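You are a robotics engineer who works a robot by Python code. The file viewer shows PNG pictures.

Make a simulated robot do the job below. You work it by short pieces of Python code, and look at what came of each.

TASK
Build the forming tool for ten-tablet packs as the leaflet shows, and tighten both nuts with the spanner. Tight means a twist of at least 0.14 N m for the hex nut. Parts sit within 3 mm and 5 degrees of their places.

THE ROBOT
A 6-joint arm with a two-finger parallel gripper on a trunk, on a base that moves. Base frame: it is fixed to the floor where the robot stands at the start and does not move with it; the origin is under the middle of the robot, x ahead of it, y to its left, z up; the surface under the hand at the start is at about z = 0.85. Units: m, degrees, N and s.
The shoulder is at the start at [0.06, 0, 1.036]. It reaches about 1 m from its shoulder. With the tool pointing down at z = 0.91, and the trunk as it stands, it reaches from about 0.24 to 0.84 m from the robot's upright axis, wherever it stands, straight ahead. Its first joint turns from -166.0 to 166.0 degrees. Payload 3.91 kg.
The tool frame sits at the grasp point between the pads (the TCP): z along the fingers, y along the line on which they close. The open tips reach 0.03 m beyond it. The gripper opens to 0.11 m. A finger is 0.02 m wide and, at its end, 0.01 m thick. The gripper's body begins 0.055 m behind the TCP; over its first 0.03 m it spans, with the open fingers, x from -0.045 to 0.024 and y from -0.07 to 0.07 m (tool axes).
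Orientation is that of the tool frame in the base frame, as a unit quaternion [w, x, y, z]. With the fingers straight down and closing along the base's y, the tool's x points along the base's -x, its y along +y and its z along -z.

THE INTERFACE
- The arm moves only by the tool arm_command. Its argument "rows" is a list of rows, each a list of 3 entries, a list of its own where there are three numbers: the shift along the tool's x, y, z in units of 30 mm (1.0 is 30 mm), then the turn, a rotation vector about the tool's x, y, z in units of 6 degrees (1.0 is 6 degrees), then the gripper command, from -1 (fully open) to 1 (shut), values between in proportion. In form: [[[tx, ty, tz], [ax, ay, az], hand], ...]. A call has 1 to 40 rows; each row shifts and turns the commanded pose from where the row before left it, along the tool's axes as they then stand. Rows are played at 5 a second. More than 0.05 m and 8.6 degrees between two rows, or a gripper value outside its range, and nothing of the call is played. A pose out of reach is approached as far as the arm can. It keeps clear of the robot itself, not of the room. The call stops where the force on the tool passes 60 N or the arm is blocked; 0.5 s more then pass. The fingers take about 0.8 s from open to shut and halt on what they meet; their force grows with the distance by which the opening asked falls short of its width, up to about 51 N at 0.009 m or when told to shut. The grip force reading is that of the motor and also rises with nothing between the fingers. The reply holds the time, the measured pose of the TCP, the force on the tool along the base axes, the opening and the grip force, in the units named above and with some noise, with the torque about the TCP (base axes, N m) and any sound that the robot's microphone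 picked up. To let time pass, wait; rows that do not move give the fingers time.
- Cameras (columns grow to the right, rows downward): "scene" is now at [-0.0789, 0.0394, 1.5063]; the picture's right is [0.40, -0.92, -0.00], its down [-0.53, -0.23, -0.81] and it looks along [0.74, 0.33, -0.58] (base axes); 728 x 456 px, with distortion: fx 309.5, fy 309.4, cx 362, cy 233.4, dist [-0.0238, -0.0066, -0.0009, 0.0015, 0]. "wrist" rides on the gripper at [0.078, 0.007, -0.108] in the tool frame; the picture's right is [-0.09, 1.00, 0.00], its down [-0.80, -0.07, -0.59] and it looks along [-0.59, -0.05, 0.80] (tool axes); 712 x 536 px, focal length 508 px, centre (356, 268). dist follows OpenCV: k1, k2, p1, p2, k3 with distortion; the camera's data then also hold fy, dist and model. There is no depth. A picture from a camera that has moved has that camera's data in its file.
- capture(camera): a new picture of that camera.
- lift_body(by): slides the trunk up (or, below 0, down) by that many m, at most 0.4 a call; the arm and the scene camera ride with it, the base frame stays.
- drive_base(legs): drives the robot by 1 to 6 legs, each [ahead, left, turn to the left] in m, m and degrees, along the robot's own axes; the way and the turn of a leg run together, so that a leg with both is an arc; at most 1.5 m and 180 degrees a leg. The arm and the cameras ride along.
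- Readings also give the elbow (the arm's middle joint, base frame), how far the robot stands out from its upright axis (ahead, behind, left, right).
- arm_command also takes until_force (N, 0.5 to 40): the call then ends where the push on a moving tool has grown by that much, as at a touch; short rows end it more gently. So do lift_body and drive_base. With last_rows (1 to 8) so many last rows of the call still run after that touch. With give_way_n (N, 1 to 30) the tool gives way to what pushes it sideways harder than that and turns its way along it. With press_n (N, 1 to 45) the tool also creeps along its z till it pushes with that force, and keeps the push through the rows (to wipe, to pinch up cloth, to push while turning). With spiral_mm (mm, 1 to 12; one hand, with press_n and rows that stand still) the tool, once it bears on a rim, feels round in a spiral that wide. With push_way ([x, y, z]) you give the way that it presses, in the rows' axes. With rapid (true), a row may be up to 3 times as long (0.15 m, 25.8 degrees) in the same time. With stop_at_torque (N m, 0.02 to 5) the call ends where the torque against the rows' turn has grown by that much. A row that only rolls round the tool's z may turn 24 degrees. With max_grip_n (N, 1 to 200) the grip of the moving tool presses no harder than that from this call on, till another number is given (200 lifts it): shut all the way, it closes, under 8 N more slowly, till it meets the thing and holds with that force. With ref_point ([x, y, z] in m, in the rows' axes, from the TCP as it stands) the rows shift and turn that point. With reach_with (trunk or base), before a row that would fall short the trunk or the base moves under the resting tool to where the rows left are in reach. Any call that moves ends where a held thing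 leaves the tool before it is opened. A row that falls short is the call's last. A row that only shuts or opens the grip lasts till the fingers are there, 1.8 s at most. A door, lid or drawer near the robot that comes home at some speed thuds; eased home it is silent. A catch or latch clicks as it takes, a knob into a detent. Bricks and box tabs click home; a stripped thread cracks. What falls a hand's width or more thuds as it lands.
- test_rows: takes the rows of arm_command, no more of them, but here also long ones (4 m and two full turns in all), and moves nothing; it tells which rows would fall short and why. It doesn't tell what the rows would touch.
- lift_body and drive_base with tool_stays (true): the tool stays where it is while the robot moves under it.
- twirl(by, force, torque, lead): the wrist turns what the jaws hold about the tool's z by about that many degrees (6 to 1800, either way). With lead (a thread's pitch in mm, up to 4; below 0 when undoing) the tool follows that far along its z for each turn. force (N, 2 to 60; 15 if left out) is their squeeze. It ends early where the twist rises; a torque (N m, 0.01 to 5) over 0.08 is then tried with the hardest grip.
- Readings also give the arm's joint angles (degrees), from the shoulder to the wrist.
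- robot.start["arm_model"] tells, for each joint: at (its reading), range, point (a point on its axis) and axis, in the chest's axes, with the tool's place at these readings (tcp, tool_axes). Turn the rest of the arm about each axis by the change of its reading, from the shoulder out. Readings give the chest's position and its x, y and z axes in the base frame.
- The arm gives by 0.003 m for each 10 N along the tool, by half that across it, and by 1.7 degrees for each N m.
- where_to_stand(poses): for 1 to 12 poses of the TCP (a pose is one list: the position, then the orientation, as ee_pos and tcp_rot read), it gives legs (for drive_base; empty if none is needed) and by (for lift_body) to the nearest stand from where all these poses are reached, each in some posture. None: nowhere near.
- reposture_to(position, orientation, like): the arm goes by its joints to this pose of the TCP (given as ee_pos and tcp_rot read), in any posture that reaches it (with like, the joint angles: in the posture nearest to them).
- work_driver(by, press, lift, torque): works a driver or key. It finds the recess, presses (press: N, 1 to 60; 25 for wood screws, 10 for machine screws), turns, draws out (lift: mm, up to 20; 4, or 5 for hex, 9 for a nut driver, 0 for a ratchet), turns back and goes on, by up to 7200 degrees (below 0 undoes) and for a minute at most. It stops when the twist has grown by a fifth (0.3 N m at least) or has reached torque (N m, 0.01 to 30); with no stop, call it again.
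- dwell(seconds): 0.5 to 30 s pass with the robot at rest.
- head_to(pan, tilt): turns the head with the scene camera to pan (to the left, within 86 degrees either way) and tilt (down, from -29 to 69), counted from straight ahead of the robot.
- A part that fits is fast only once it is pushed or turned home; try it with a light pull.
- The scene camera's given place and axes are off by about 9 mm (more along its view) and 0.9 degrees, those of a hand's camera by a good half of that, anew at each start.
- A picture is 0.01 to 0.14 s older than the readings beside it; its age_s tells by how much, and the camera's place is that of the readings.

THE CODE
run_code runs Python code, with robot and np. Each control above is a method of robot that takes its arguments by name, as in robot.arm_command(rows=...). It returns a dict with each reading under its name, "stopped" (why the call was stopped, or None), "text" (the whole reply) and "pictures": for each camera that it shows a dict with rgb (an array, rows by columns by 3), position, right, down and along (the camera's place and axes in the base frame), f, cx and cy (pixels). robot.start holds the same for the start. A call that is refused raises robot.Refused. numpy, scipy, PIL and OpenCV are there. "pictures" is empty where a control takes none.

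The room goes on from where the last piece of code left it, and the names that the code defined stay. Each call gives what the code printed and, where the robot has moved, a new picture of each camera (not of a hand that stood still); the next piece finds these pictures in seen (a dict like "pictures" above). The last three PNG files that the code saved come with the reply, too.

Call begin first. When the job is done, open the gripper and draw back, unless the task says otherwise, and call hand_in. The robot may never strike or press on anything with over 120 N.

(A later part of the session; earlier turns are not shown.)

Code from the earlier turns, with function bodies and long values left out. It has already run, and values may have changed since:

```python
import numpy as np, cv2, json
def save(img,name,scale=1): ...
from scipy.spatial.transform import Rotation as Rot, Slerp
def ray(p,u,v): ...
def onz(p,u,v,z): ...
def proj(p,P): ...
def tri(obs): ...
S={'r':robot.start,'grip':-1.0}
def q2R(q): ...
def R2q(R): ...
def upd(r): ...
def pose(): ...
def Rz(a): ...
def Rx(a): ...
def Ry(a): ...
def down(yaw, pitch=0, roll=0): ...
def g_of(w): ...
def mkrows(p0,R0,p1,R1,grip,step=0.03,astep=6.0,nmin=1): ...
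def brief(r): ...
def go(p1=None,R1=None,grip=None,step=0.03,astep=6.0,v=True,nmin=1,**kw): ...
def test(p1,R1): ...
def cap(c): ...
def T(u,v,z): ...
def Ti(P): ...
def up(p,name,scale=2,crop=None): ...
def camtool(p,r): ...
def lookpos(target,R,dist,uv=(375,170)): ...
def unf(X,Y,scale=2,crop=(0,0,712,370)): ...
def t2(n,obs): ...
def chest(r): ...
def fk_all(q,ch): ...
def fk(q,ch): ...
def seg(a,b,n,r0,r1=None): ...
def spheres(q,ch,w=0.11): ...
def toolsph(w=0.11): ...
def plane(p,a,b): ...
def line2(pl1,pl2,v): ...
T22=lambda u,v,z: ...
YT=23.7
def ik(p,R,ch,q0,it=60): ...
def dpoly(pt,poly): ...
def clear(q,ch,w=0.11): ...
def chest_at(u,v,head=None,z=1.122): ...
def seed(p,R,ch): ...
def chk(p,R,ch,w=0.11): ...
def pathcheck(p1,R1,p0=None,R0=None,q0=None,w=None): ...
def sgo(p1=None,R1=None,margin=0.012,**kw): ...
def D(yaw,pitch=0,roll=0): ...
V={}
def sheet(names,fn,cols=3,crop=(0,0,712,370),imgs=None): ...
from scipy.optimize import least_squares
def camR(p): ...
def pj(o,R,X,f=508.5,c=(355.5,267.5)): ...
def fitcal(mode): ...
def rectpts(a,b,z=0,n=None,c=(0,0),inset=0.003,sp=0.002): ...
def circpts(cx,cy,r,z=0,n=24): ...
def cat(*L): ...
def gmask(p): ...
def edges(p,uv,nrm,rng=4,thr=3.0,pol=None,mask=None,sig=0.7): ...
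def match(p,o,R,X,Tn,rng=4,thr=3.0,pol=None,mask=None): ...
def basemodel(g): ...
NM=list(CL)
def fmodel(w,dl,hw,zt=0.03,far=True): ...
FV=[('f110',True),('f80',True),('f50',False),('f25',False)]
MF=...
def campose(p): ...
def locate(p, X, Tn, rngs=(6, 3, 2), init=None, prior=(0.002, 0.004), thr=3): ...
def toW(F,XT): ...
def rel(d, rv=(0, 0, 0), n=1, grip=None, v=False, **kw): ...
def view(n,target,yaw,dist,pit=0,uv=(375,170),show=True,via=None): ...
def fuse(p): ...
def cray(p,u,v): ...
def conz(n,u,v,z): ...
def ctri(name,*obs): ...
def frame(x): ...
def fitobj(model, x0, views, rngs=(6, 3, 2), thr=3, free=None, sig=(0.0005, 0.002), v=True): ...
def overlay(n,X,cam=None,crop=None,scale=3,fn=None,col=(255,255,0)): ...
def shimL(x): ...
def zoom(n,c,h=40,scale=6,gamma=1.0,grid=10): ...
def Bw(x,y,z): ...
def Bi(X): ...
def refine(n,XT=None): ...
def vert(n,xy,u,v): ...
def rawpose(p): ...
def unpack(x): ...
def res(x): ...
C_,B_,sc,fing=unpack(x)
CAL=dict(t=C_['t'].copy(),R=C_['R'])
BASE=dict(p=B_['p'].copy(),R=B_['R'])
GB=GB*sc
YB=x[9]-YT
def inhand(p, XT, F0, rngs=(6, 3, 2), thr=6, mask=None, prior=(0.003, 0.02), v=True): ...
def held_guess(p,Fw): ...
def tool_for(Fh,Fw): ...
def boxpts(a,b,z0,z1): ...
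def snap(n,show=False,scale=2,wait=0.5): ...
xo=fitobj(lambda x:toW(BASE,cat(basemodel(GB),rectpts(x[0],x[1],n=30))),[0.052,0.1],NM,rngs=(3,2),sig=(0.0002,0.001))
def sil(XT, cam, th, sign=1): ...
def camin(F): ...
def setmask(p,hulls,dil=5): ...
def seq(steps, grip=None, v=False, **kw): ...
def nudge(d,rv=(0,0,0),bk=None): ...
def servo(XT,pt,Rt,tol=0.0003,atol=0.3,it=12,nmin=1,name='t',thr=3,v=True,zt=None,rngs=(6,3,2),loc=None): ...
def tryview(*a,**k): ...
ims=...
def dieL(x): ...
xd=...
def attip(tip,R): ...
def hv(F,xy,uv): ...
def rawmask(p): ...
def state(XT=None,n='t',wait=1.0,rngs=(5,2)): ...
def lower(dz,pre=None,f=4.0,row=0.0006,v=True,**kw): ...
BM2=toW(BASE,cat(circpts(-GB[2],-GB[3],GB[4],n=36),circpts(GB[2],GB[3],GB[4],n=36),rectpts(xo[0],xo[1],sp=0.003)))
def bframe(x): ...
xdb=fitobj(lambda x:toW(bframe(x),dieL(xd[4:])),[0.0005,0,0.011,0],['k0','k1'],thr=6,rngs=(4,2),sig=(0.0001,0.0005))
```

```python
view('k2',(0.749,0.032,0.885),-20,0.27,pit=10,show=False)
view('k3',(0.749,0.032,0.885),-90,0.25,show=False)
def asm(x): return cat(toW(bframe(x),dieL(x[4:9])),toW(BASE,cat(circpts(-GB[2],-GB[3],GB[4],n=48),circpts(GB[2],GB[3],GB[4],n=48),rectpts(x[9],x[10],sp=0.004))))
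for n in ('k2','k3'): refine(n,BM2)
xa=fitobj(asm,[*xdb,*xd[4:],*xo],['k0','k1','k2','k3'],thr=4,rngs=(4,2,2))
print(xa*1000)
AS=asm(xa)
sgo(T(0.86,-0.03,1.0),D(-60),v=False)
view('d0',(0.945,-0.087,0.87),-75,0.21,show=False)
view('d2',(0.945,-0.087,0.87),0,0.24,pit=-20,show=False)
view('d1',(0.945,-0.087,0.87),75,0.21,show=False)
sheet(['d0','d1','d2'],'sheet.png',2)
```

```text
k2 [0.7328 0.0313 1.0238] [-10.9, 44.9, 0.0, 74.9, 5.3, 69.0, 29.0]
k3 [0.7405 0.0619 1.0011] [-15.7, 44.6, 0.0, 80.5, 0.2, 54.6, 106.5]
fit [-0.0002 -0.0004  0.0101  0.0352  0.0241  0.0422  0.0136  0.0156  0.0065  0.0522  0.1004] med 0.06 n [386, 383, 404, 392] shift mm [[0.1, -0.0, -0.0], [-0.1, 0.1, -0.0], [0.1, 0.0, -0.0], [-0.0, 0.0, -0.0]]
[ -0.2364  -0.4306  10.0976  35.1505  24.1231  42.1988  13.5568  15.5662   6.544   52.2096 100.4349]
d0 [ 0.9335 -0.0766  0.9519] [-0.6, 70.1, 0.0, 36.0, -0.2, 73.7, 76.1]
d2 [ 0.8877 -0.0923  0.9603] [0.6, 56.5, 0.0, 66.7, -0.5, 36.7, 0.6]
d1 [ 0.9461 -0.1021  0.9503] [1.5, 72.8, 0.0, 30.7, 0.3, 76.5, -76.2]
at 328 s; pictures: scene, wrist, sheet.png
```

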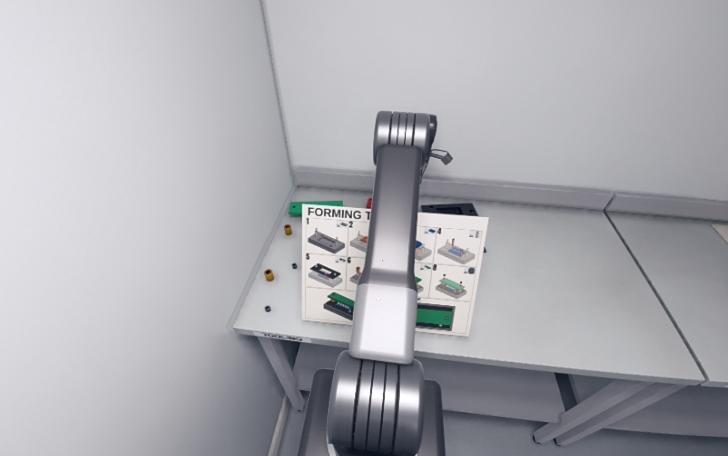

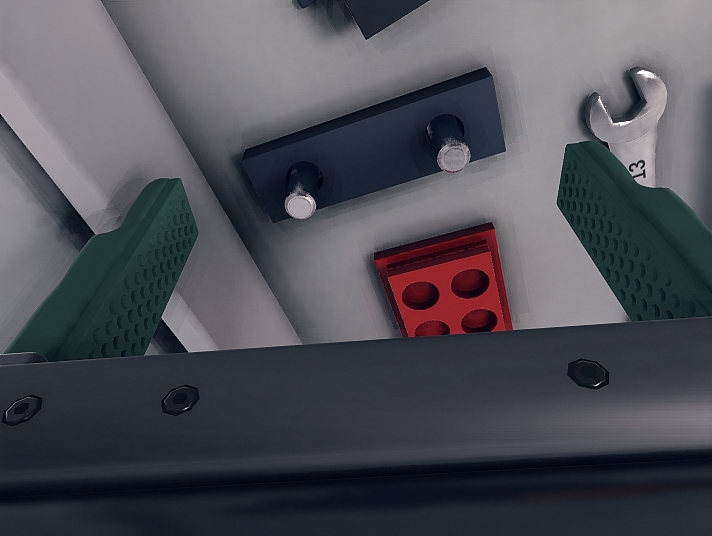

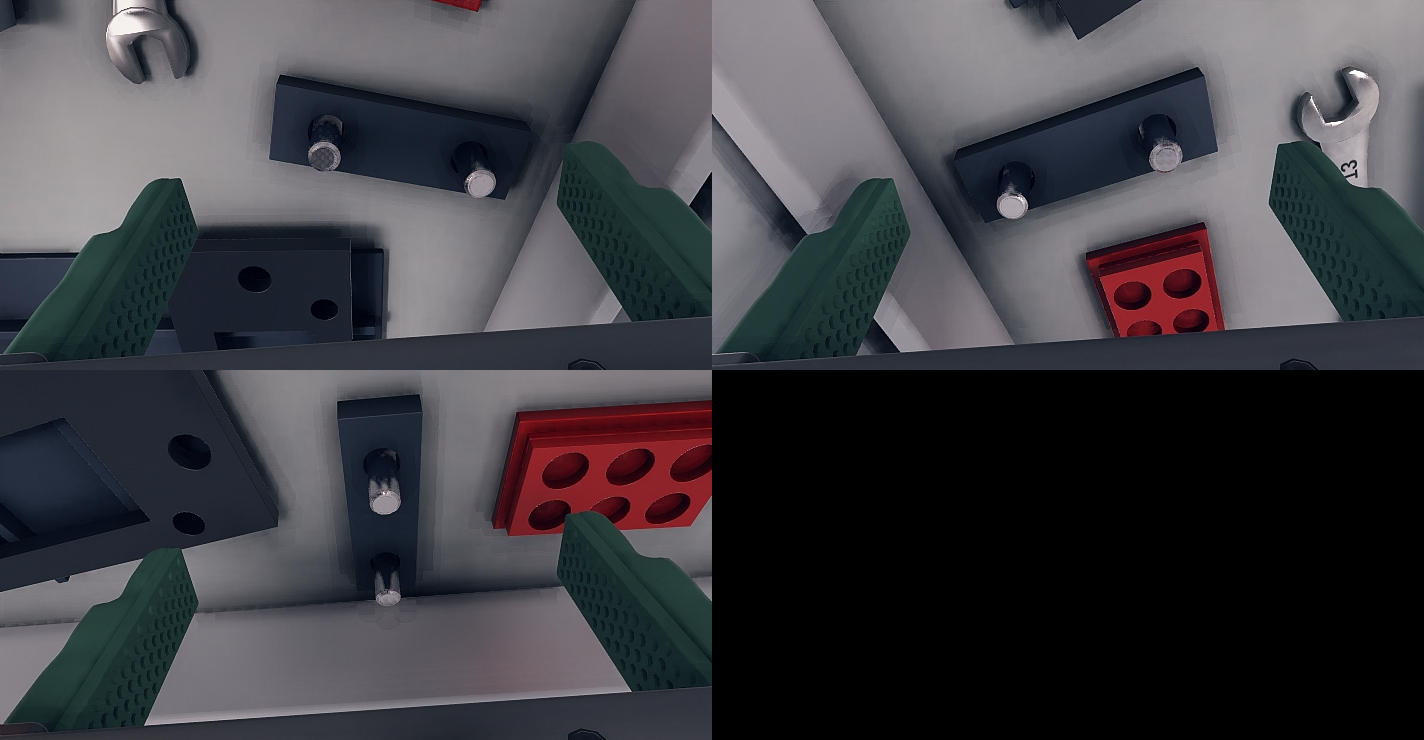

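```python
GB=GB*0.057/GB[3];xo=np.array([0.052,0.1]);print(GB*1000)
gd=np.array([0.024,0.042,0.0135,0.0155,0.0065])
VN=NM+['k0','k1','k2','k3'];KV=VN[-4:]
def mdl(B,n,dz):
    if n in KV: return cat(toW(dict(p=B['p']+B['R']@dz[:3],R=B['R']@Rz(dz[3])),dieL(gd)),toW(B,cat(circpts(-GB[2],-GB[3],GB[4],n=48),circpts(GB[2],GB[3],GB[4],n=48),rectpts(*xo,sp=0.004))))
    return toW(B,cat(basemodel(GB),rectpts(*xo,sp=0.006)))
MT={}
for n in VN:
    XT=mdl(BASE,n,xa[:4]);c,_,m,k=locate(V[n],*XT,rngs=(3,2));MT[n]=match(V[n],c[0],c[1],*XT,2)
RP={n:rawpose(V[n]) for n in VN}
def unpack(x): return dict(t=x[:3],R=CAL['R']@Rot.from_rotvec(x[3:6]).as_matrix()),dict(p=x[6:9],R=Rz(x[9])),x[10:14],x[14:17]
def res(x):
    C,B,dz,(dl,hw,zt)=unpack(x);out=[];XX={True:mdl(B,'k0',dz)[0],False:mdl(B,'c1',dz)[0]}
    for i,n in enumerate(VN):
        z=x[17+6*i:23+6*i];Rt=Rot.from_rotvec(z[3:]).as_matrix()@RP[n][1];pt=RP[n][0]+z[:3];e,nr,ok=MT[n]
        out+=[((pj(pt+Rt@C['t'],Rt@C['R'],XX[n in KV])-e)*nr).sum(1)[ok]/0.35,z[:3]/0.00045,z[3:]/0.0012]
    for n,f in FV:
        e,nr,ok=MF[n];out.append(((pj(C['t'],C['R'],fmodel(V[n]['open'],dl,hw,zt,far=f)[0])-e)*nr).sum(1)[ok]/0.6)
    out.append([(zt-0.030)/0.0004,(B['p'][2]-0.880)/0.0005])
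    return np.concatenate(out)
x0=np.r_[CAL['t'],0,0,0,BASE['p'],YT+YB,xa[:4],fing,np.zeros(6*len(VN))]
s=least_squares(res,x0,x_scale='jac',loss='soft_l1',f_scale=2);x=s.x
print(x[:3]*1000,np.degrees(x[3:6]),Ti(x[6:9]),x[9]-YT,x[10:14]*1000,x[14:17]*1000)
print(np.round(x[17:].reshape(-1,6)*1000,2))
C_,B_,dz,fing=unpack(x); CAL=dict(t=C_['t'].copy(),R=C_['R']); BASE=dict(p=B_['p'].copy(),R=B_['R']); YB=x[9]-YT; xdb=dz.copy(); ZT=fing[2]
AS=mdl(BASE,'k0',xdb)
sheet(None,'sheet.png',3,imgs=[zoom('d0',(325,143),35,8,0.6),zoom('d1',(450,143),35,8,0.6),zoom('d2',(383,112),35,8,0.6),zoom('d0',(476,170),35,8,0.6),zoom('d1',(303,190),35,8,0.6),zoom('d2',(387,210),35,8,0.6)])
```

```text
[29.5372 46.5584 30.9967 57.      6.3562]
[  72.8603    1.4677 -106.2844] [ 0.031   0.0205 -0.002 ] [0.7489 0.0318 0.88  ] -0.7179831983043528 [-0.2328 -0.4292 10.069  36.3336] [ 0.9684  9.7455 30.0328]
[[ 0.06  0.18  0.31 -0.36 -0.69 -0.05]
 [-0.68  0.13  0.18  0.28  1.15 -0.49]
 [-0.15  0.2   0.14  0.75  0.37 -0.96]
 [ 0.6   0.65 -0.39  0.02 -0.18 -0.63]
 [-0.41  0.54  0.18  1.64  0.81  0.68]
 [ 0.22  0.82  0.11 -0.33  0.28  0.18]
 [ 0.52 -0.36  0.93  0.3  -0.74 -0.62]
 [ 0.07 -1.29  0.09  0.59 -0.17  0.43]
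 [-0.26 -0.53 -0.1  -1.08  0.18 -1.07]
 [-0.27 -0.4   0.28  0.64  0.42  0.82]
 [ 0.19 -0.26 -0.65 -0.77 -0.96  0.21]
 [-0.51  0.11 -0.65 -0.14 -0.14  0.57]
 [-0.15  0.05 -0.29 -1.07  0.06 -0.09]
 [ 1.05 -0.12 -0.09  1.   -0.36  0.65]]
at 328 s; pictures: sheet.png
```

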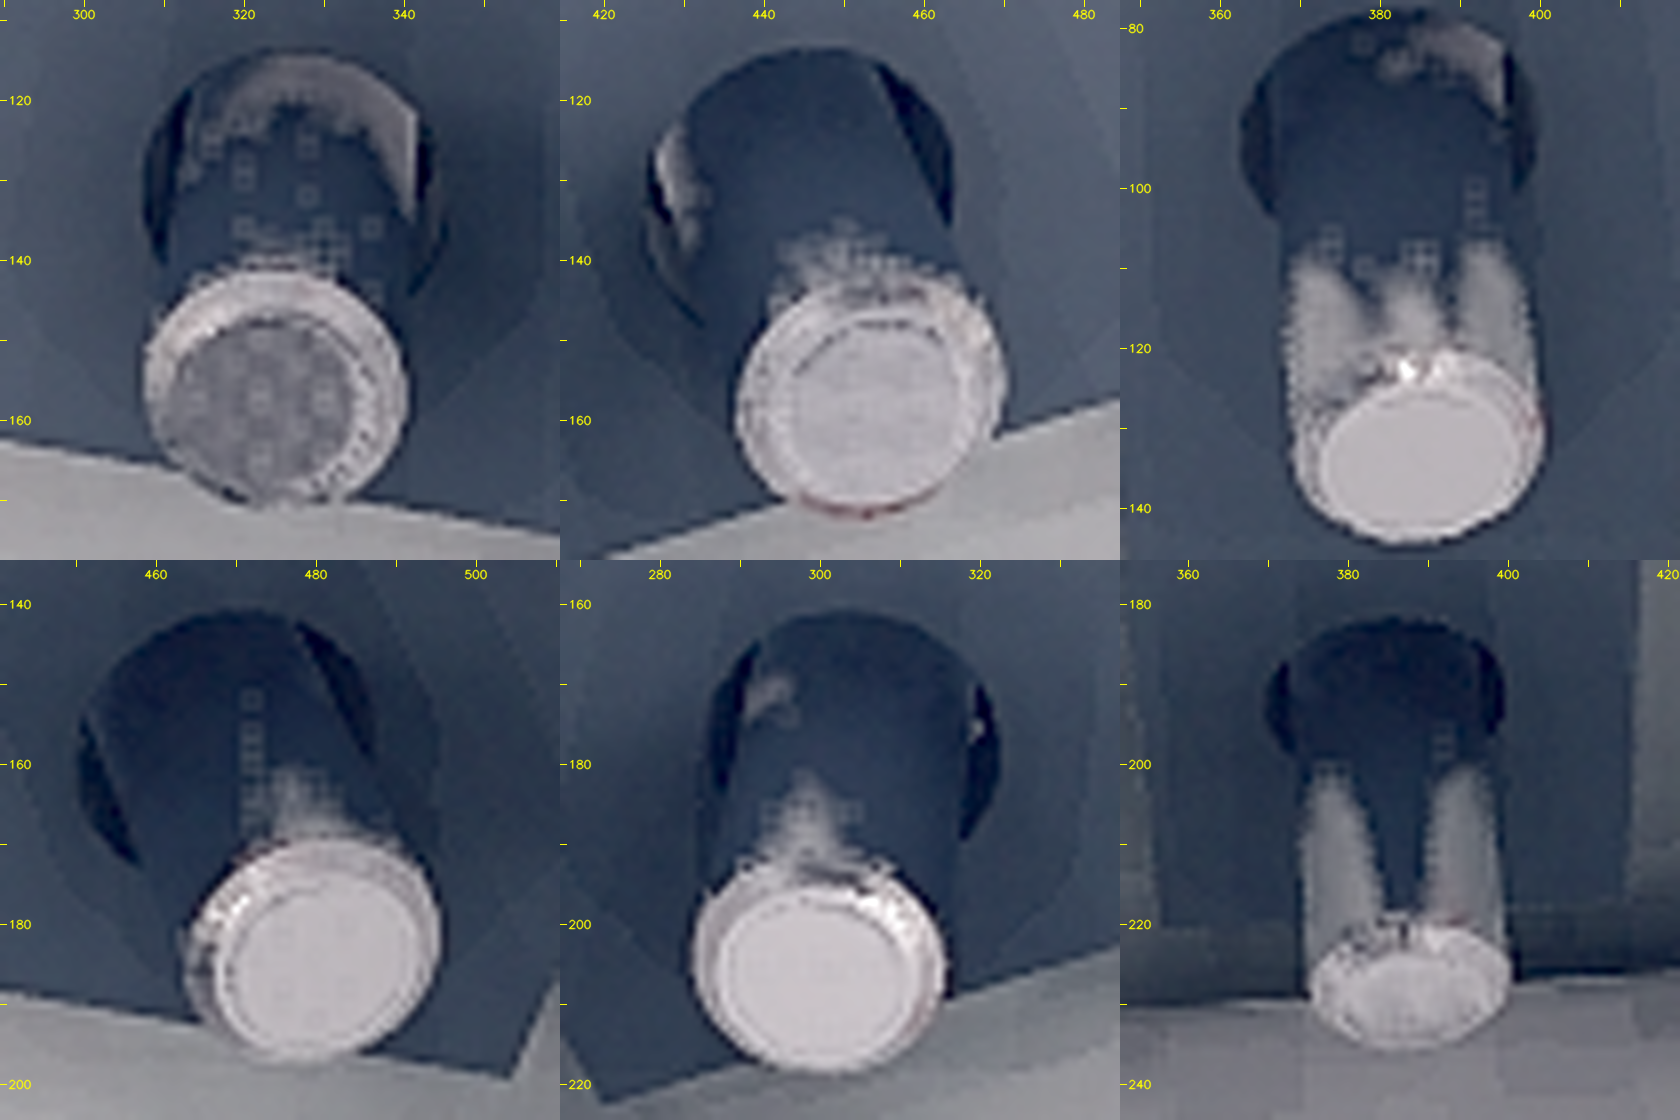

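```python
d1=ctri('d1',('d0',323.7,156),('d1',453.4,156.7),('d2',385,132.3));d2=ctri('d2',('d0',479.7,183.2),('d1',300,204.7),('d2',387.8,227.3))
h1=ctri('h',('d0',276,81),('d1',506,152),('d2',422,42));h2=ctri('h',('d0',269.5,159),('d1',492,75),('d2',337,49));h3=ctri('h',('d0',504,199),('d1',241,161));h4=ctri('h',('d0',532,129),('d1',273,222))
def dow(x):
    W=dict(p=np.zeros(3),R=Rz(YT))
    return cat(toW(W,cat(circpts(x[0],x[1],x[5],x[4],n=32),circpts(x[2],x[3],x[5],x[4],n=32))),toW(frame(x[6:10]),rectpts(x[10],x[11],sp=0.002)))
hc=(h1+h2+h3+h4)/4
xw=fitobj(dow,[d1[0],d1[1],d2[0],d2[1],(d1[2]+d2[2])/2,0.006,*hc,-1,0.052,0.015],['d0','d1','d2'],thr=4,rngs=(3,2,2))
ims=[overlay(n,dow(xw)[0],S['cams'][i],crop=(230,20,550,250),scale=3) for i,n in enumerate(['d0','d1'])];sheet(None,'o.png',2,imgs=ims)
```

```text
d1 [ 0.9188 -0.0859  0.8838] [(0.4, 1.3), (0.1, -0.3), (1.2, -0.7)]
d2 [ 0.9792 -0.0869  0.8835] [(0.8, 1.2), (0.5, -0.9), (1.0, -0.3)]
h [ 0.8971 -0.0693  0.8611] [(0.2, 1.9), (-0.4, -0.8), (2.5, -0.8)]
h [ 0.8968 -0.1016  0.8608] [(-0.3, 1.1), (-0.7, -0.2), (1.4, -0.7)]
h [ 1.0006 -0.1027  0.8605] [(1.2, 0.3), (1.1, -0.6)]
h [ 1.0014 -0.0706  0.8592] [(1.6, 0.4), (1.2, -0.7)]
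Traceback (most recent call last):
  File "code54", line 8, in <module>
    xw=fitobj(dow,[d1[0],d1[1],d2[0],d2[1],(d1[2]+d2[2])/2,0.006,*hc,-1,0.052,0.015],['d0','d1','d2'],thr=4,rngs=(3,2,2))
  File "code27", line 40, in fitobj
    s=least_squares(res,y,loss='soft_l1',f_scale=0.3,x_scale='jac');y=s.x
  File "code27", line 38, in res
    X,_=model(full(y));out=[((pj(*cam(y,i),X)-e)*nr).sum(1)[ok] for i,(e,nr,ok) in enumerate(MT)]
                              ~~~~~~~~~~~~~~~^~
ValueError: operands could not be broadcast together with shapes (242,2) (198,2)
at 328 s; pictures: none, as the robot has not moved
```

```python
def dow(x,which=(0,1)):
    W=dict(p=np.zeros(3),R=Rz(YT))
    return cat(*[toW(W,circpts(x[2*i],x[2*i+1],x[5],x[4],n=32)) for i in which],toW(frame(x[6:10]),rectpts(x[10],x[11],n=30)))
xw=fitobj(dow,[d1[0],d1[1],d2[0],d2[1],(d1[2]+d2[2])/2,0.006,*hc,-1,0.052,0.016],['d0','d1','d2'],thr=4,rngs=(3,2,2))
ims=[overlay(n,dow(xw)[0],S['cams'][i],crop=(230,20,550,250),scale=3) for i,n in enumerate(['d0','d1'])];sheet(None,'o.png',2,imgs=ims)
Rg=D(90)
r=rel([0,0,0],grip=g_of(0.034),n=2,max_grip_n=200)
sgo(T(xw[0],xw[1],0.93),Rg)
p=servo(dow(xw),T(xw[0],xw[1],xw[4]+ZT+0.006),Rg,tol=0.0005,thr=4,atol=0.35,nmin=2,rngs=(5,2))
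```

```text
fit [ 0.9188 -0.0862  0.9791 -0.0871  0.8844  0.006   0.9489 -0.0866  0.8615 -0.9026  0.0522  0.0159] med 0.122 n [154, 165, 156] shift mm [[0.0, 0.0, 1.7], [-0.1, -0.0, -0.2], [0.1, -0.0, -0.3]]
t 331.0 pos [0.8762, 0.2892, 0.9292] q [-0.003, 0.835, -0.55, 0.004] F [0.4, -0.5, -0.1] M [0.0, 0.0, 0.01] open 0.0338 gf 0.0 stop None
  err mm [ 0.88  0.41 -9.48] deg [-0.06  0.48  0.41] med 0.18 n 130
  err mm [-0.07  0.63  0.09] deg [-0.03 -0.1  -0.09] med 0.18 n 124
  err mm [-0.06  0.65  0.08] deg [-0.06 -0.08 -0.09] med 0.18 n 124
  err mm [-0.03 -0.25 -0.18] deg [ 0.09 -0.15 -0.12] med 0.22 n 127
at 334 s; pictures: scene, wrist, o.png
```

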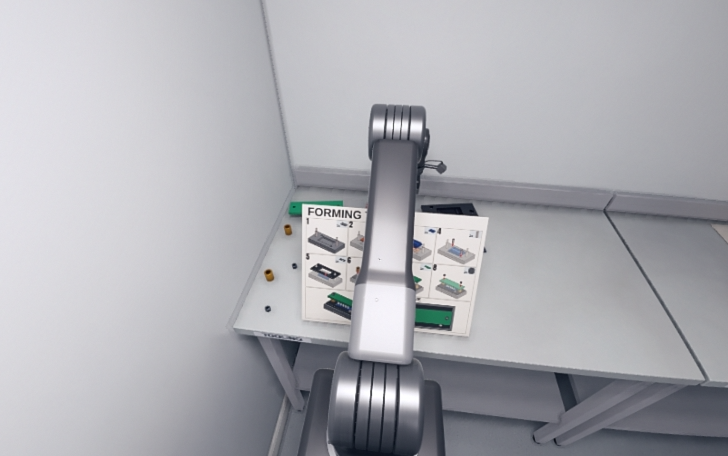

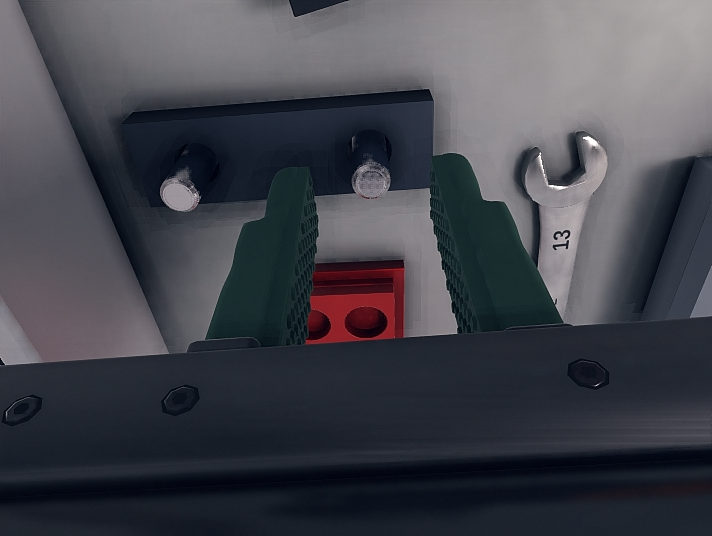

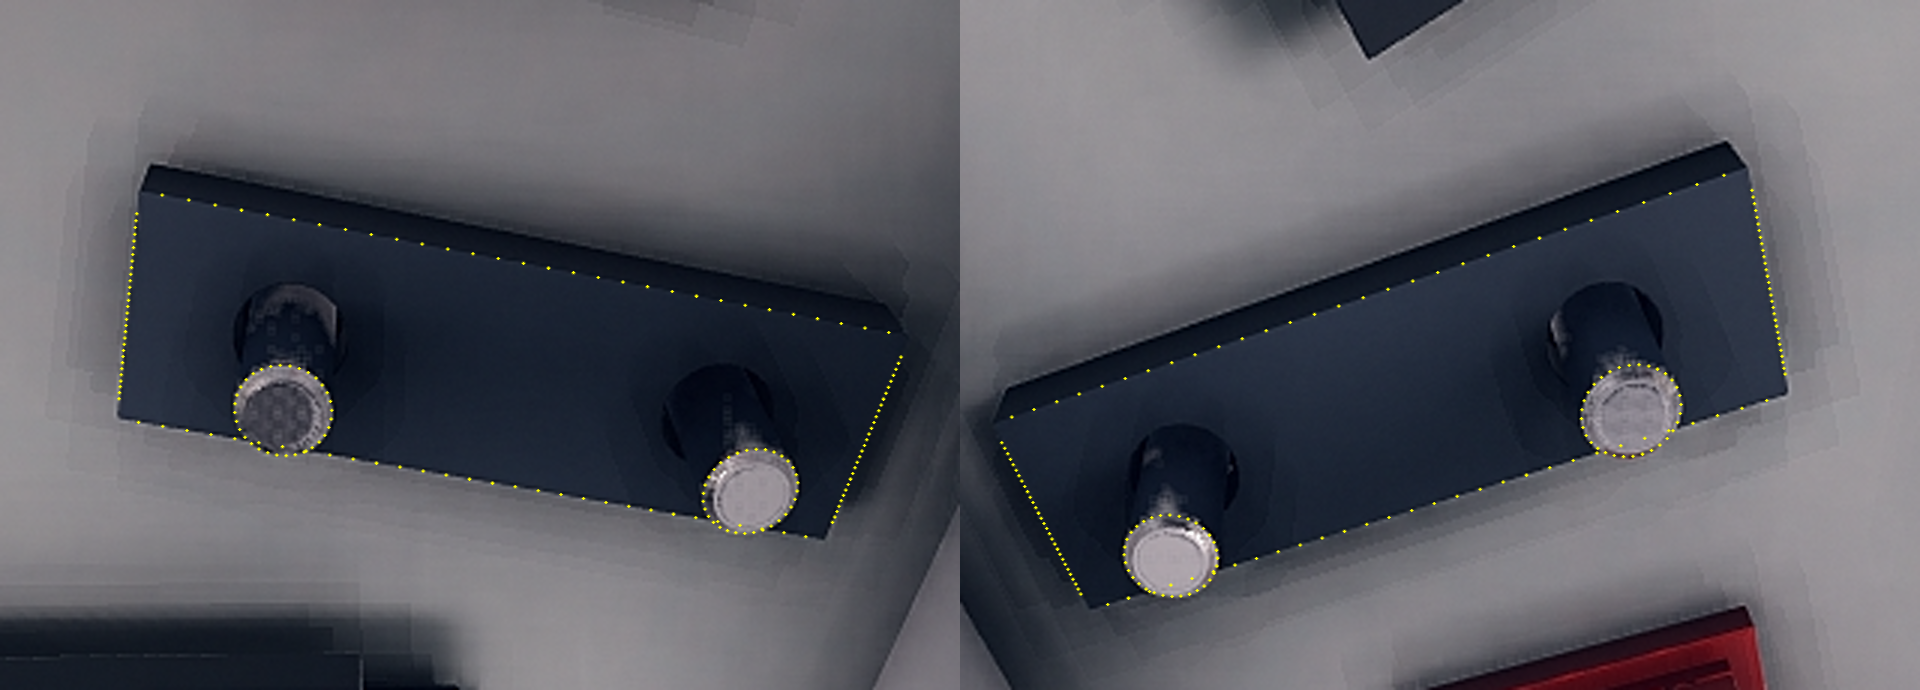

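```python
p=servo(dow(xw),T(xw[0],xw[1],0.8735+ZT),Rg,tol=0.00035,zt=0.001,thr=4,atol=0.35,nmin=1,rngs=(5,2))
pre=p
r=rel([0,0,0],grip=1,max_grip_n=30,n=1,v=True)
p=snap('g0');brief(S['r'])
rel([0,0,0.03],n=6,v=True)
p=snap('g1',wait=1.0);print(S['r']['mean force'])
FH=held_guess(pre,dict(p=T(xw[0],xw[1],xw[4]),R=Rz(YT+90)));print(FH)
sheet(None,'sheet.png',3,imgs=[zoom(n,(372,185),55,5,0.7) for n in (pre,'g0','g1')])
```

```text
err mm [ -0.04  -0.19 -17.01] deg [ 0.03 -0.15 -0.12] med 0.21 n 128
  err mm [-1.04  0.06  1.25] deg [-0.02 -0.19 -0.09] med 0.25 n 111
  err mm [ 0.28 -0.38 -0.41] deg [-0.07 -0.05 -0.07] med 0.2 n 113
  err mm [ 0.3  -0.34 -0.39] deg [-0.14 -0.03 -0.1 ] med 0.16 n 113
t 339.5 pos [0.8776, 0.2892, 0.9021] q [0.003, 0.837, -0.547, -0.003] F [-0.2, -0.1, -0.2] M [-0.03, 0.0, -0.02] open 0.0107 gf 26.8 stop None
t 340.0 pos [0.8776, 0.2891, 0.9021] q [0.003, 0.837, -0.547, -0.003] F [-0.2, 0.5, 0.8] M [-0.03, -0.01, -0.02] open 0.0107 gf 27.5 stop None
t 341.6 pos [0.8751, 0.2892, 0.9348] q [0.003, 0.837, -0.547, -0.003] F [0.8, -0.6, 0.1] M [0.02, 0.01, 0.04] open 0.0107 gf 27.2 stop None
[0.0, 0.3, -0.38]
{'p': array([ 0.0004, -0.0003,  0.0196]), 'R': array([[-1.    , -0.0018, -0.0024],
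       [-0.0018,  1.    ,  0.0006],
       [ 0.0024,  0.0006, -1.    ]])}
at 343 s; pictures: scene, wrist, sheet.png
```

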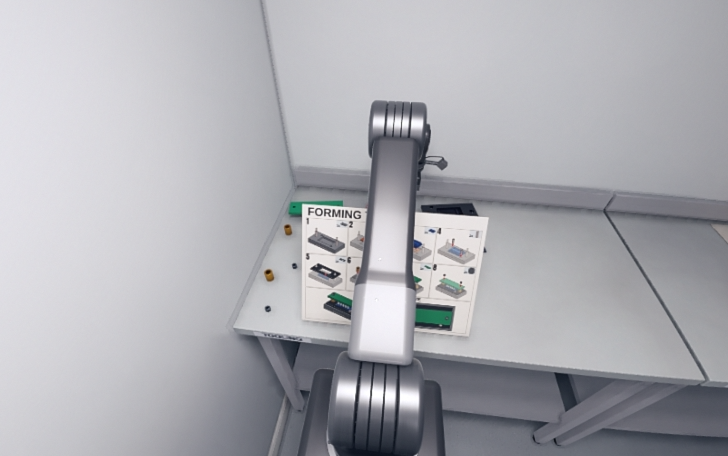

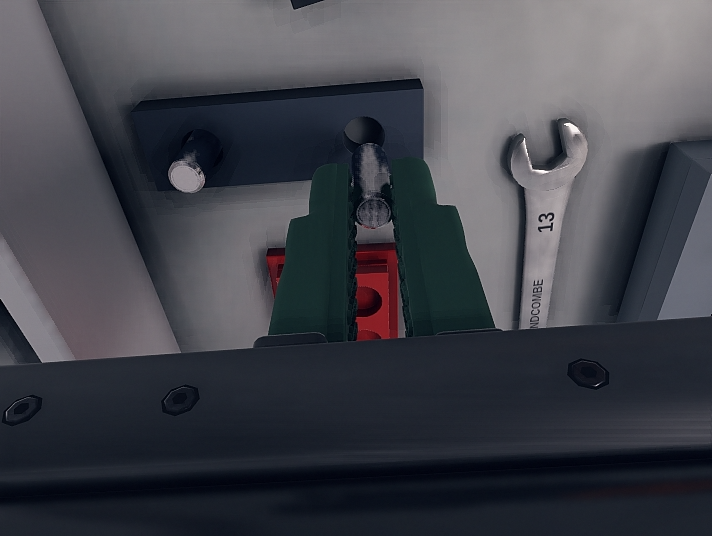

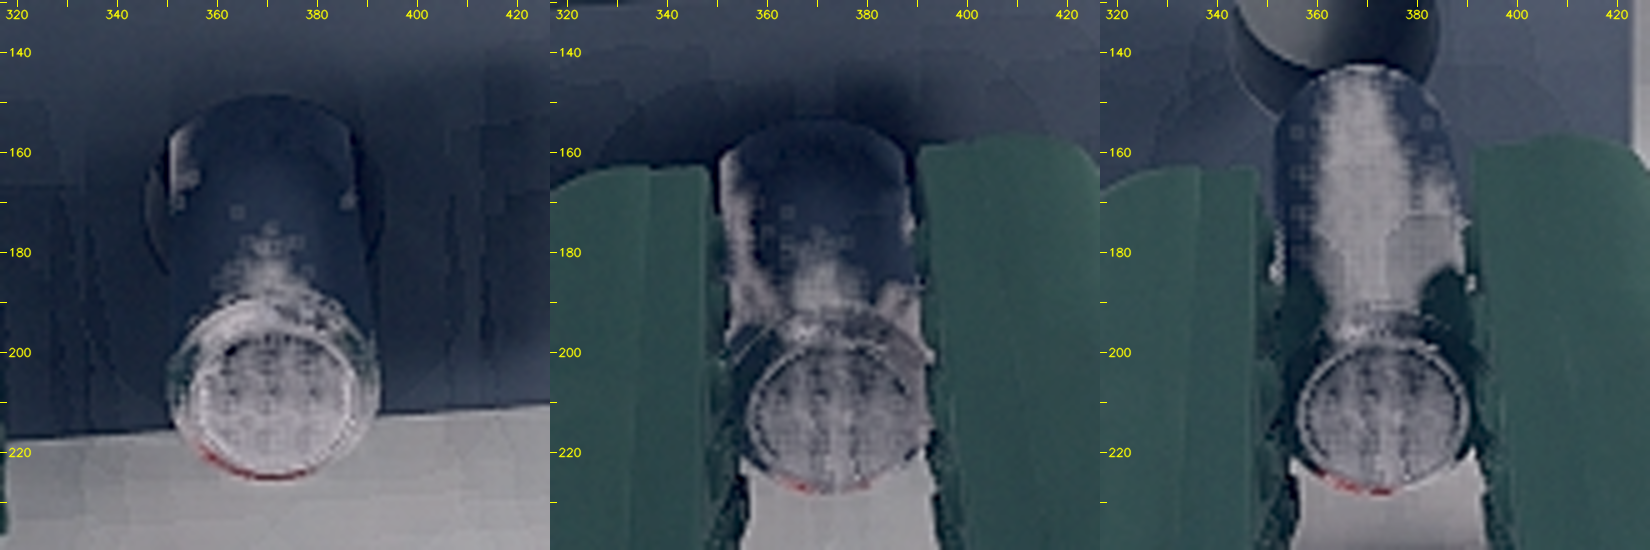

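```python
def pinfit(n,which,i):
    p=V[n];setmask(p,[boxpts(0.0065,0.0065,0.016,0.056)]);print(refine(n,dow(xw,which)))
    F=held_guess(p,dict(p=T(xw[2*i],xw[2*i+1],xw[4]),R=Rz(YT+90)));print(F['p']*1000);F['p'][1]=0;return F
FH=pinfit('g0',(1,),0)
def ovh(n,X,F,c=(372,185),h=55,scale=6):
    return overlay(n,X@F['R'].T+F['p'],(CAL['t'],CAL['R']),crop=(c[0]-h,c[1]-h,c[0]+h,c[1]+h),scale=scale)
PIN=cat(circpts(0,0,0.006,0,n=40),circpts(0,0,0.0045,0.0015,n=30),circpts(0,0,0.006,-0.033,n=40))[0]
HELD=[boxpts(0.0065,0.0065,-0.035,0.002)@FH['R'].T+FH['p']]
sgo(T(0.92,-0.086,1.0),v=False)
Rp=Rz(YT+90)
pt,Rt=tool_for(FH,dict(p=Bw(GB[2],GB[3],0.10),R=Rp));sgo(pt,Rt,v=False)
pt,Rt=tool_for(FH,dict(p=Bw(GB[2],GB[3],0.047),R=Rp));sgo(pt,Rt,step=0.015)
e=state(AS)
sheet(None,'o.png',2,imgs=[ovh('g1',PIN,FH),ovh('t',PIN,FH)])
```

```text
(array([-0.001 ,  0.0009,  0.0005,  0.003 , -0.0016, -0.0001]), np.float64(0.17414826737904077), np.int64(96))
[-0.6902 -0.289  18.8472]
t 347.0 pos [0.6799, 0.3945, 0.9439] q [-0.002, 0.838, -0.546, -0.003] F [0.4, 0.1, 0.0] M [0.02, -0.01, -0.04] open 0.0107 gf 26.6 stop None
part at mm [31.64 57.08 45.97] tilt [-0.36 -0.25] yaw 90.83 F [-0.1 -0.1 -0.4] med 0.15 138
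at 348 s; pictures: scene, wrist, o.png
```

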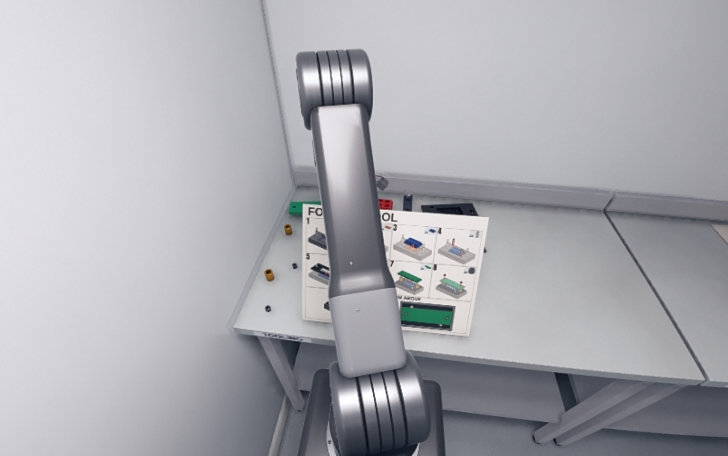

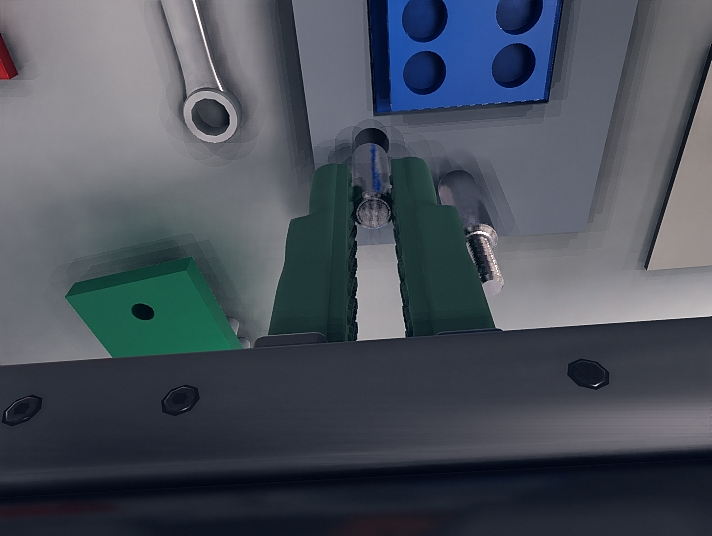

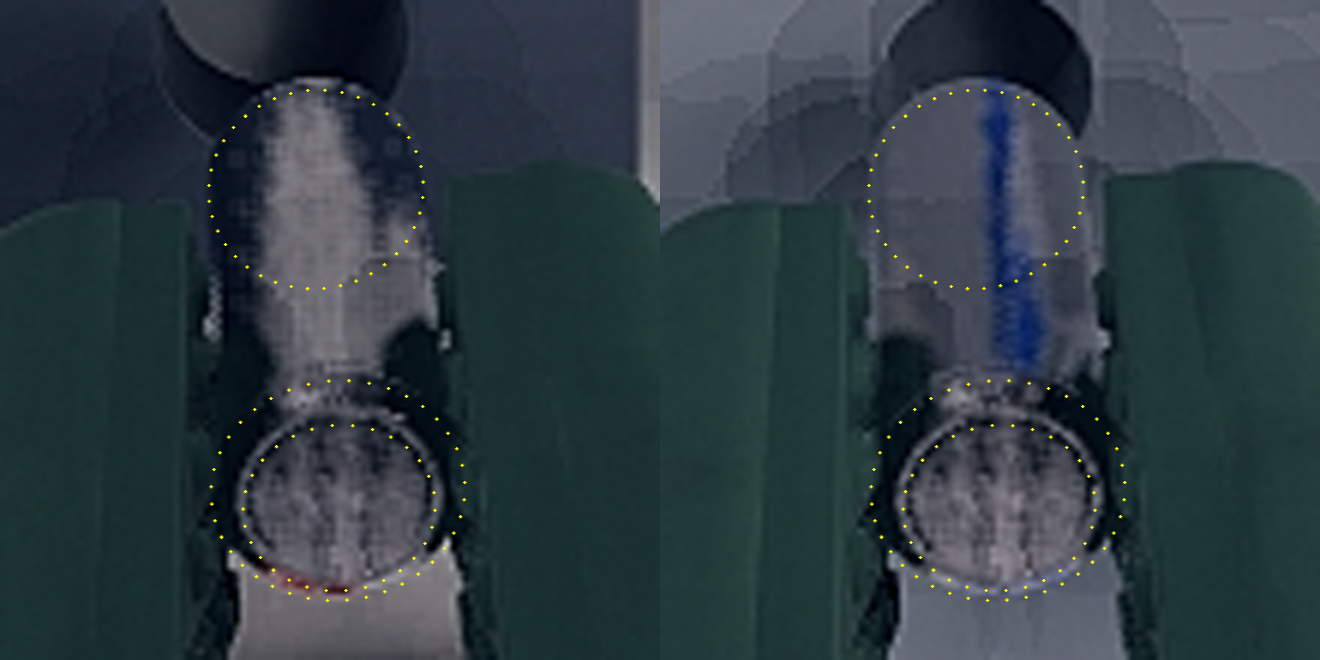

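```python
FH['p'][0]+=0.00045
def servo(XT,pt,Rt,tol=0.0003,atol=0.3,it=12,nmin=1,name='t',thr=3,v=True,zt=None,rngs=(6,3,2),loc=None):
    # shifts under about 0.45 mm are not carried out, so small ones go by way of a short rise
    n=0;na=0
    for i in range(it):
        p=snap(name);c,x,m,k=(loc(p) if loc else locate(p,*XT,thr=thr,rngs=rngs));p['tp'],p['tR']=c[2],c[3]
        if k<25: raise Exception(f'target not seen, {k} edge points')
        d=pt-c[2];rv=np.degrees(Rot.from_matrix(Rt@c[3].T).as_rotvec())
        if v: print('  err mm',np.round(Ti(d)*1000,2),'deg',np.round(Ti(rv),2),'med',round(m,2),'n',k)
        big=np.linalg.norm(d)>0.0025
        n=0 if big else n+1
        p['ok']=bool(np.abs(Ti(d)[:2]).max()<tol and abs(d[2])<(zt or tol*2) and np.abs(rv).max()<atol)
        if p['ok'] and n>=nmin: break
        if i<it-1:
            dd=d*(1 if big else max(1/n,0.3))
            if np.abs(rv).max()>=atol: na+=1;rr=rv*max(1/na,0.4) if np.abs(rv).max()<0.7 else rv
            else: rr=np.zeros(3)
            if np.linalg.norm(dd)<0.001: seq([(dd+[0,0,0.001],rr),((0,0,-0.001),(0,0,0))])
            else: rel(dd,rr)
    return p
pt,Rt=tool_for(FH,dict(p=Bw(GB[2],GB[3],0.0375),R=Rp))
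p=servo(AS,pt,Rt,tol=0.0004,zt=0.001,atol=0.35,nmin=4,rngs=(5,2))
if p['ok']:
    r=lower(0.022,f=5)
    e=state(AS)
```

```text
err mm [-0.52  0.47 -8.45] deg [-0.25  0.36 -0.12] med 0.13 n 136
  err mm [ 0.48 -0.29 -0.51] deg [-0.08 -0.15 -0.15] med 0.15 n 128
  err mm [-1.22  0.36  0.25] deg [-0.13 -0.16 -0.15] med 0.14 n 124
  err mm [-0.24  1.14  0.19] deg [-0.06 -0.17 -0.19] med 0.15 n 125
  err mm [-0.   -0.21 -0.51] deg [-0.1  -0.16 -0.16] med 0.13 n 126
t 359.6 pos [0.6804, 0.3953, 0.9205] q [0.002, 0.837, -0.547, -0.004] F [-0.4, 0.2, -0.3] M [0.0, -0.04, 0.01] open 0.0107 gf 27.1 stop stopped in row 30: the force on the tool changed by as much as was asked; the commanded pose now lies on the row's line, as far along as the tool got
part at mm [31.27 57.75 22.01] tilt [0.14 0.1 ] yaw 90.97 F [ 0.3 -0.5 -0.5] med 0.17 125
at 361 s; pictures: scene, wrist
```

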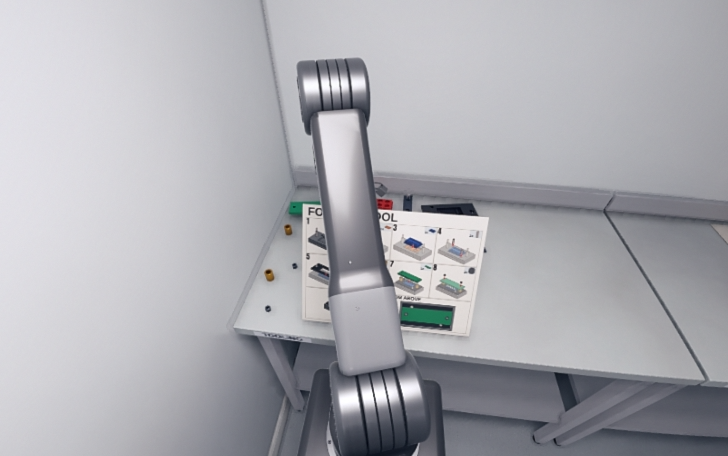

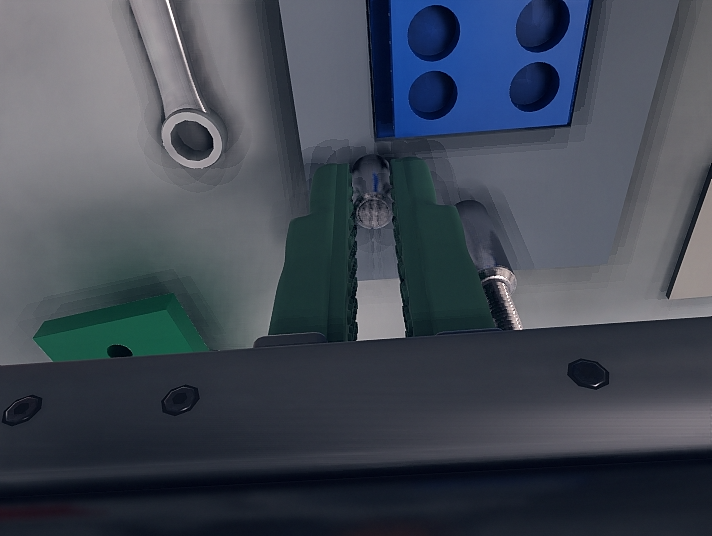

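```python
r=lower(0.005,pre=BASE['R']@[-0.0001,-0.0003,0.0],f=9,row=0.0005)
e=state(AS)
r=rel([0,0,0],grip=g_of(0.018),v=True,max_grip_n=200);HELD=[]
rel([0,0,0.08],n=5,v=True)
snap('p1')
sgo(T(0.90,-0.08,0.98),D(90),grip=g_of(0.030),v=False)
print(pathcheck(T(xw[2],xw[3],0.90),D(90)))
sgo(T(xw[2],xw[3],0.935),D(90))
p=servo(dow(xw,(1,)),T(xw[2],xw[3],xw[4]+ZT+0.006),D(90),tol=0.0005,thr=4,atol=0.35,nmin=2,rngs=(5,2))
```

```text
t 363.0 pos [0.6805, 0.3947, 0.9204] q [0.002, 0.838, -0.546, -0.006] F [0.2, 1.9, 0.8] M [0.1, -0.03, -0.02] open 0.0107 gf 26.5 stop stopped in row 9: the force on the tool changed by as much as was asked; the commanded pose now lies on the row's line, as far along as the tool got
part at mm [31.5  57.12 21.99] tilt [0.19 0.  ] yaw 90.99 F [ 0.5  1.8 -0.1] med 0.19 125
t 364.8 pos [0.681, 0.3945, 0.9199] q [0.005, 0.838, -0.546, -0.003] F [-0.4, -0.1, -0.5] M [0.0, -0.01, 0.03] open 0.0176 gf 0.1 stop None
t 366.2 pos [0.6806, 0.3944, 1.0014] q [0.005, 0.838, -0.546, -0.003] F [0.6, 0.5, -0.2] M [0.01, 0.0, 0.01] open 0.0176 gf 0.0 stop None
{'leaf': (0.029, 1), 'left': (0.281, 2), 'back': 0.007, 'err': 0.0, 'q': array([  0.2574,  82.8428,   0.    ,  17.1105,  -0.0044,  79.9885, -89.5148])}
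Traceback (most recent call last):
  File "code59", line 9, in <module>
    sgo(T(xw[2],xw[3],0.935),D(90))
    ~~~^^^^^^^^^^^^^^^^^^^^^^^^^^^^
  File "code18", line 16, in sgo
    if min(c['leaf'][0],c['left'][0],c['back'])<margin or c['err']>0.001: raise Exception(f'unsafe {c}')
                                                                          ^^^^^^^^^^^^^^^^^^^^^^^^^^^^^^
Exception: unsafe {'leaf': (0.045, 1), 'left': (0.281, 2), 'back': 0.007, 'err': 0.0, 'q': array([  0.2576,  80.3183,   0.    ,  16.909 ,  -0.0044,  82.7144, -89.5148])}
at 369 s; pictures: scene, wrist
```

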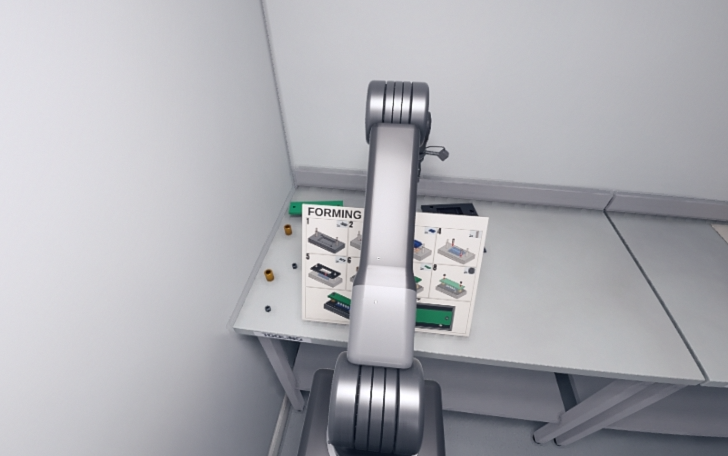

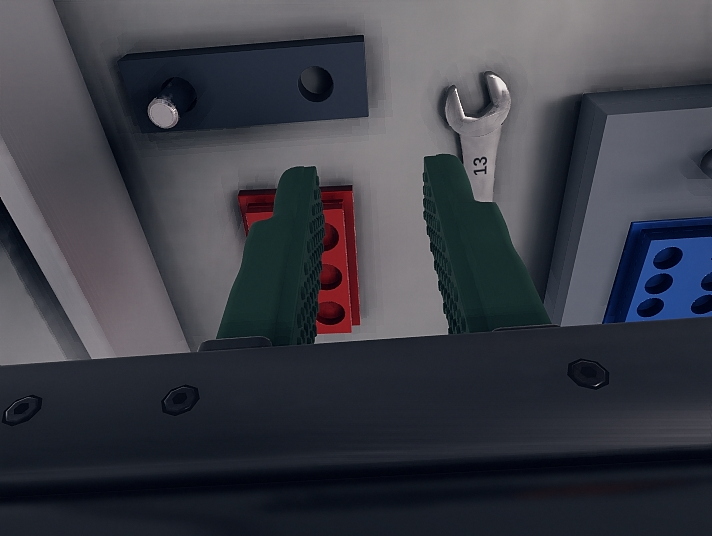

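```python
p=snap('w0')
def cplane(n,a,b):
    o,d1=cray(V[n],*a);o,d2=cray(V[n],*b);nn=np.cross(d1,d2);return nn/np.linalg.norm(nn),o
print('foot',conz('w0',55,0,0.85),conz('w0',190,350,0.85),conz('d2',250,240,0.85))
save(np.hstack([V['w0']['rgb'][:370,:300],V['d1']['rgb'][:370,:300],V['g0']['rgb'][:370,:300]]),'o.png',2)
print('upstand top',line2(cplane('w0',(0,150),(92,358)),cplane('d1',(0,88),(187,352)),-0.05))
ch=chest(S['r'])
for yaw,pit in [(0,0),(0,-8),(0,-12),(30,-10)]:
    R=D(yaw,pit);print(yaw,pit,*chk(attip(T(xw[2],xw[3],0.874),R),R,ch,0.03))
    R=D(-90,pit);print('   hole',*chk(attip(Bw(-0.031,-0.057,0.01),R),R,ch,0.03),chk(attip(Bw(-0.031,-0.057,0.09),R),R,ch,0.03)[2])
```

```text
foot [ 1.0224 -0.1269  0.85  ] [1.025  0.0788 0.85  ] [ 1.0247 -0.1703  0.85  ]
upstand top [-1.57 -0.05  4.42]
0 0 [ 0. 82.  0. 17. -0. 80.  0.] 0.0 {'leaf': (np.float64(0.031), 1), 'left': (np.float64(0.284), 2), 'back': np.float64(0.035)}
   hole [-7. 50.  0. 88. -0. 42. 98.] 0.0 {'leaf': (np.float64(0.019), 5), 'left': (np.float64(0.247), 2), 'back': np.float64(0.269)} {'leaf': (np.float64(0.028), 5), 'left': (np.float64(0.254), 2), 'back': np.float64(0.269)}
0 -8 [ 0. 76.  0. 31. -0. 64.  1.] 0.0 {'leaf': (np.float64(0.071), 1), 'left': (np.float64(0.284), 2), 'back': np.float64(0.049)}
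   hole [-11.  51.   0.  90. -12.  42. 110.] 0.0 {'leaf': (np.float64(0.019), 5), 'left': (np.float64(0.228), 2), 'back': np.float64(0.269)} {'leaf': (np.float64(0.028), 5), 'left': (np.float64(0.233), 4), 'back': np.float64(0.269)}
0 -12 [ 0. 74.  0. 37. -0. 57.  1.] 0.0 {'leaf': (np.float64(0.073), 3), 'left': (np.float64(0.284), 2), 'back': np.float64(0.057)}
   hole [-12.  51.   0.  90. -18.  42. 116.] 0.0 {'leaf': (np.float64(0.019), 3), 'left': (np.float64(0.22), 2), 'back': np.float64(0.269)} {'leaf': (np.float64(0.028), 5), 'left': (np.float64(0.219), 4), 'back': np.float64(0.269)}
30 -10 [  2.  76.   0.  31.   6.  64. -33.] 0.0 {'leaf': (np.float64(0.072), 1), 'left': (np.float64(0.295), 2), 'back': np.float64(0.026)}
   hole [-11.  51.   0.  90. -15.  42. 113.] 0.0 {'leaf': (np.float64(0.019), 5), 'left': (np.float64(0.224), 2), 'back': np.float64(0.269)} {'leaf': (np.float64(0.028), 5), 'left': (np.float64(0.226), 4), 'back': np.float64(0.269)}
at 369 s; pictures: scene, wrist, o.png
```

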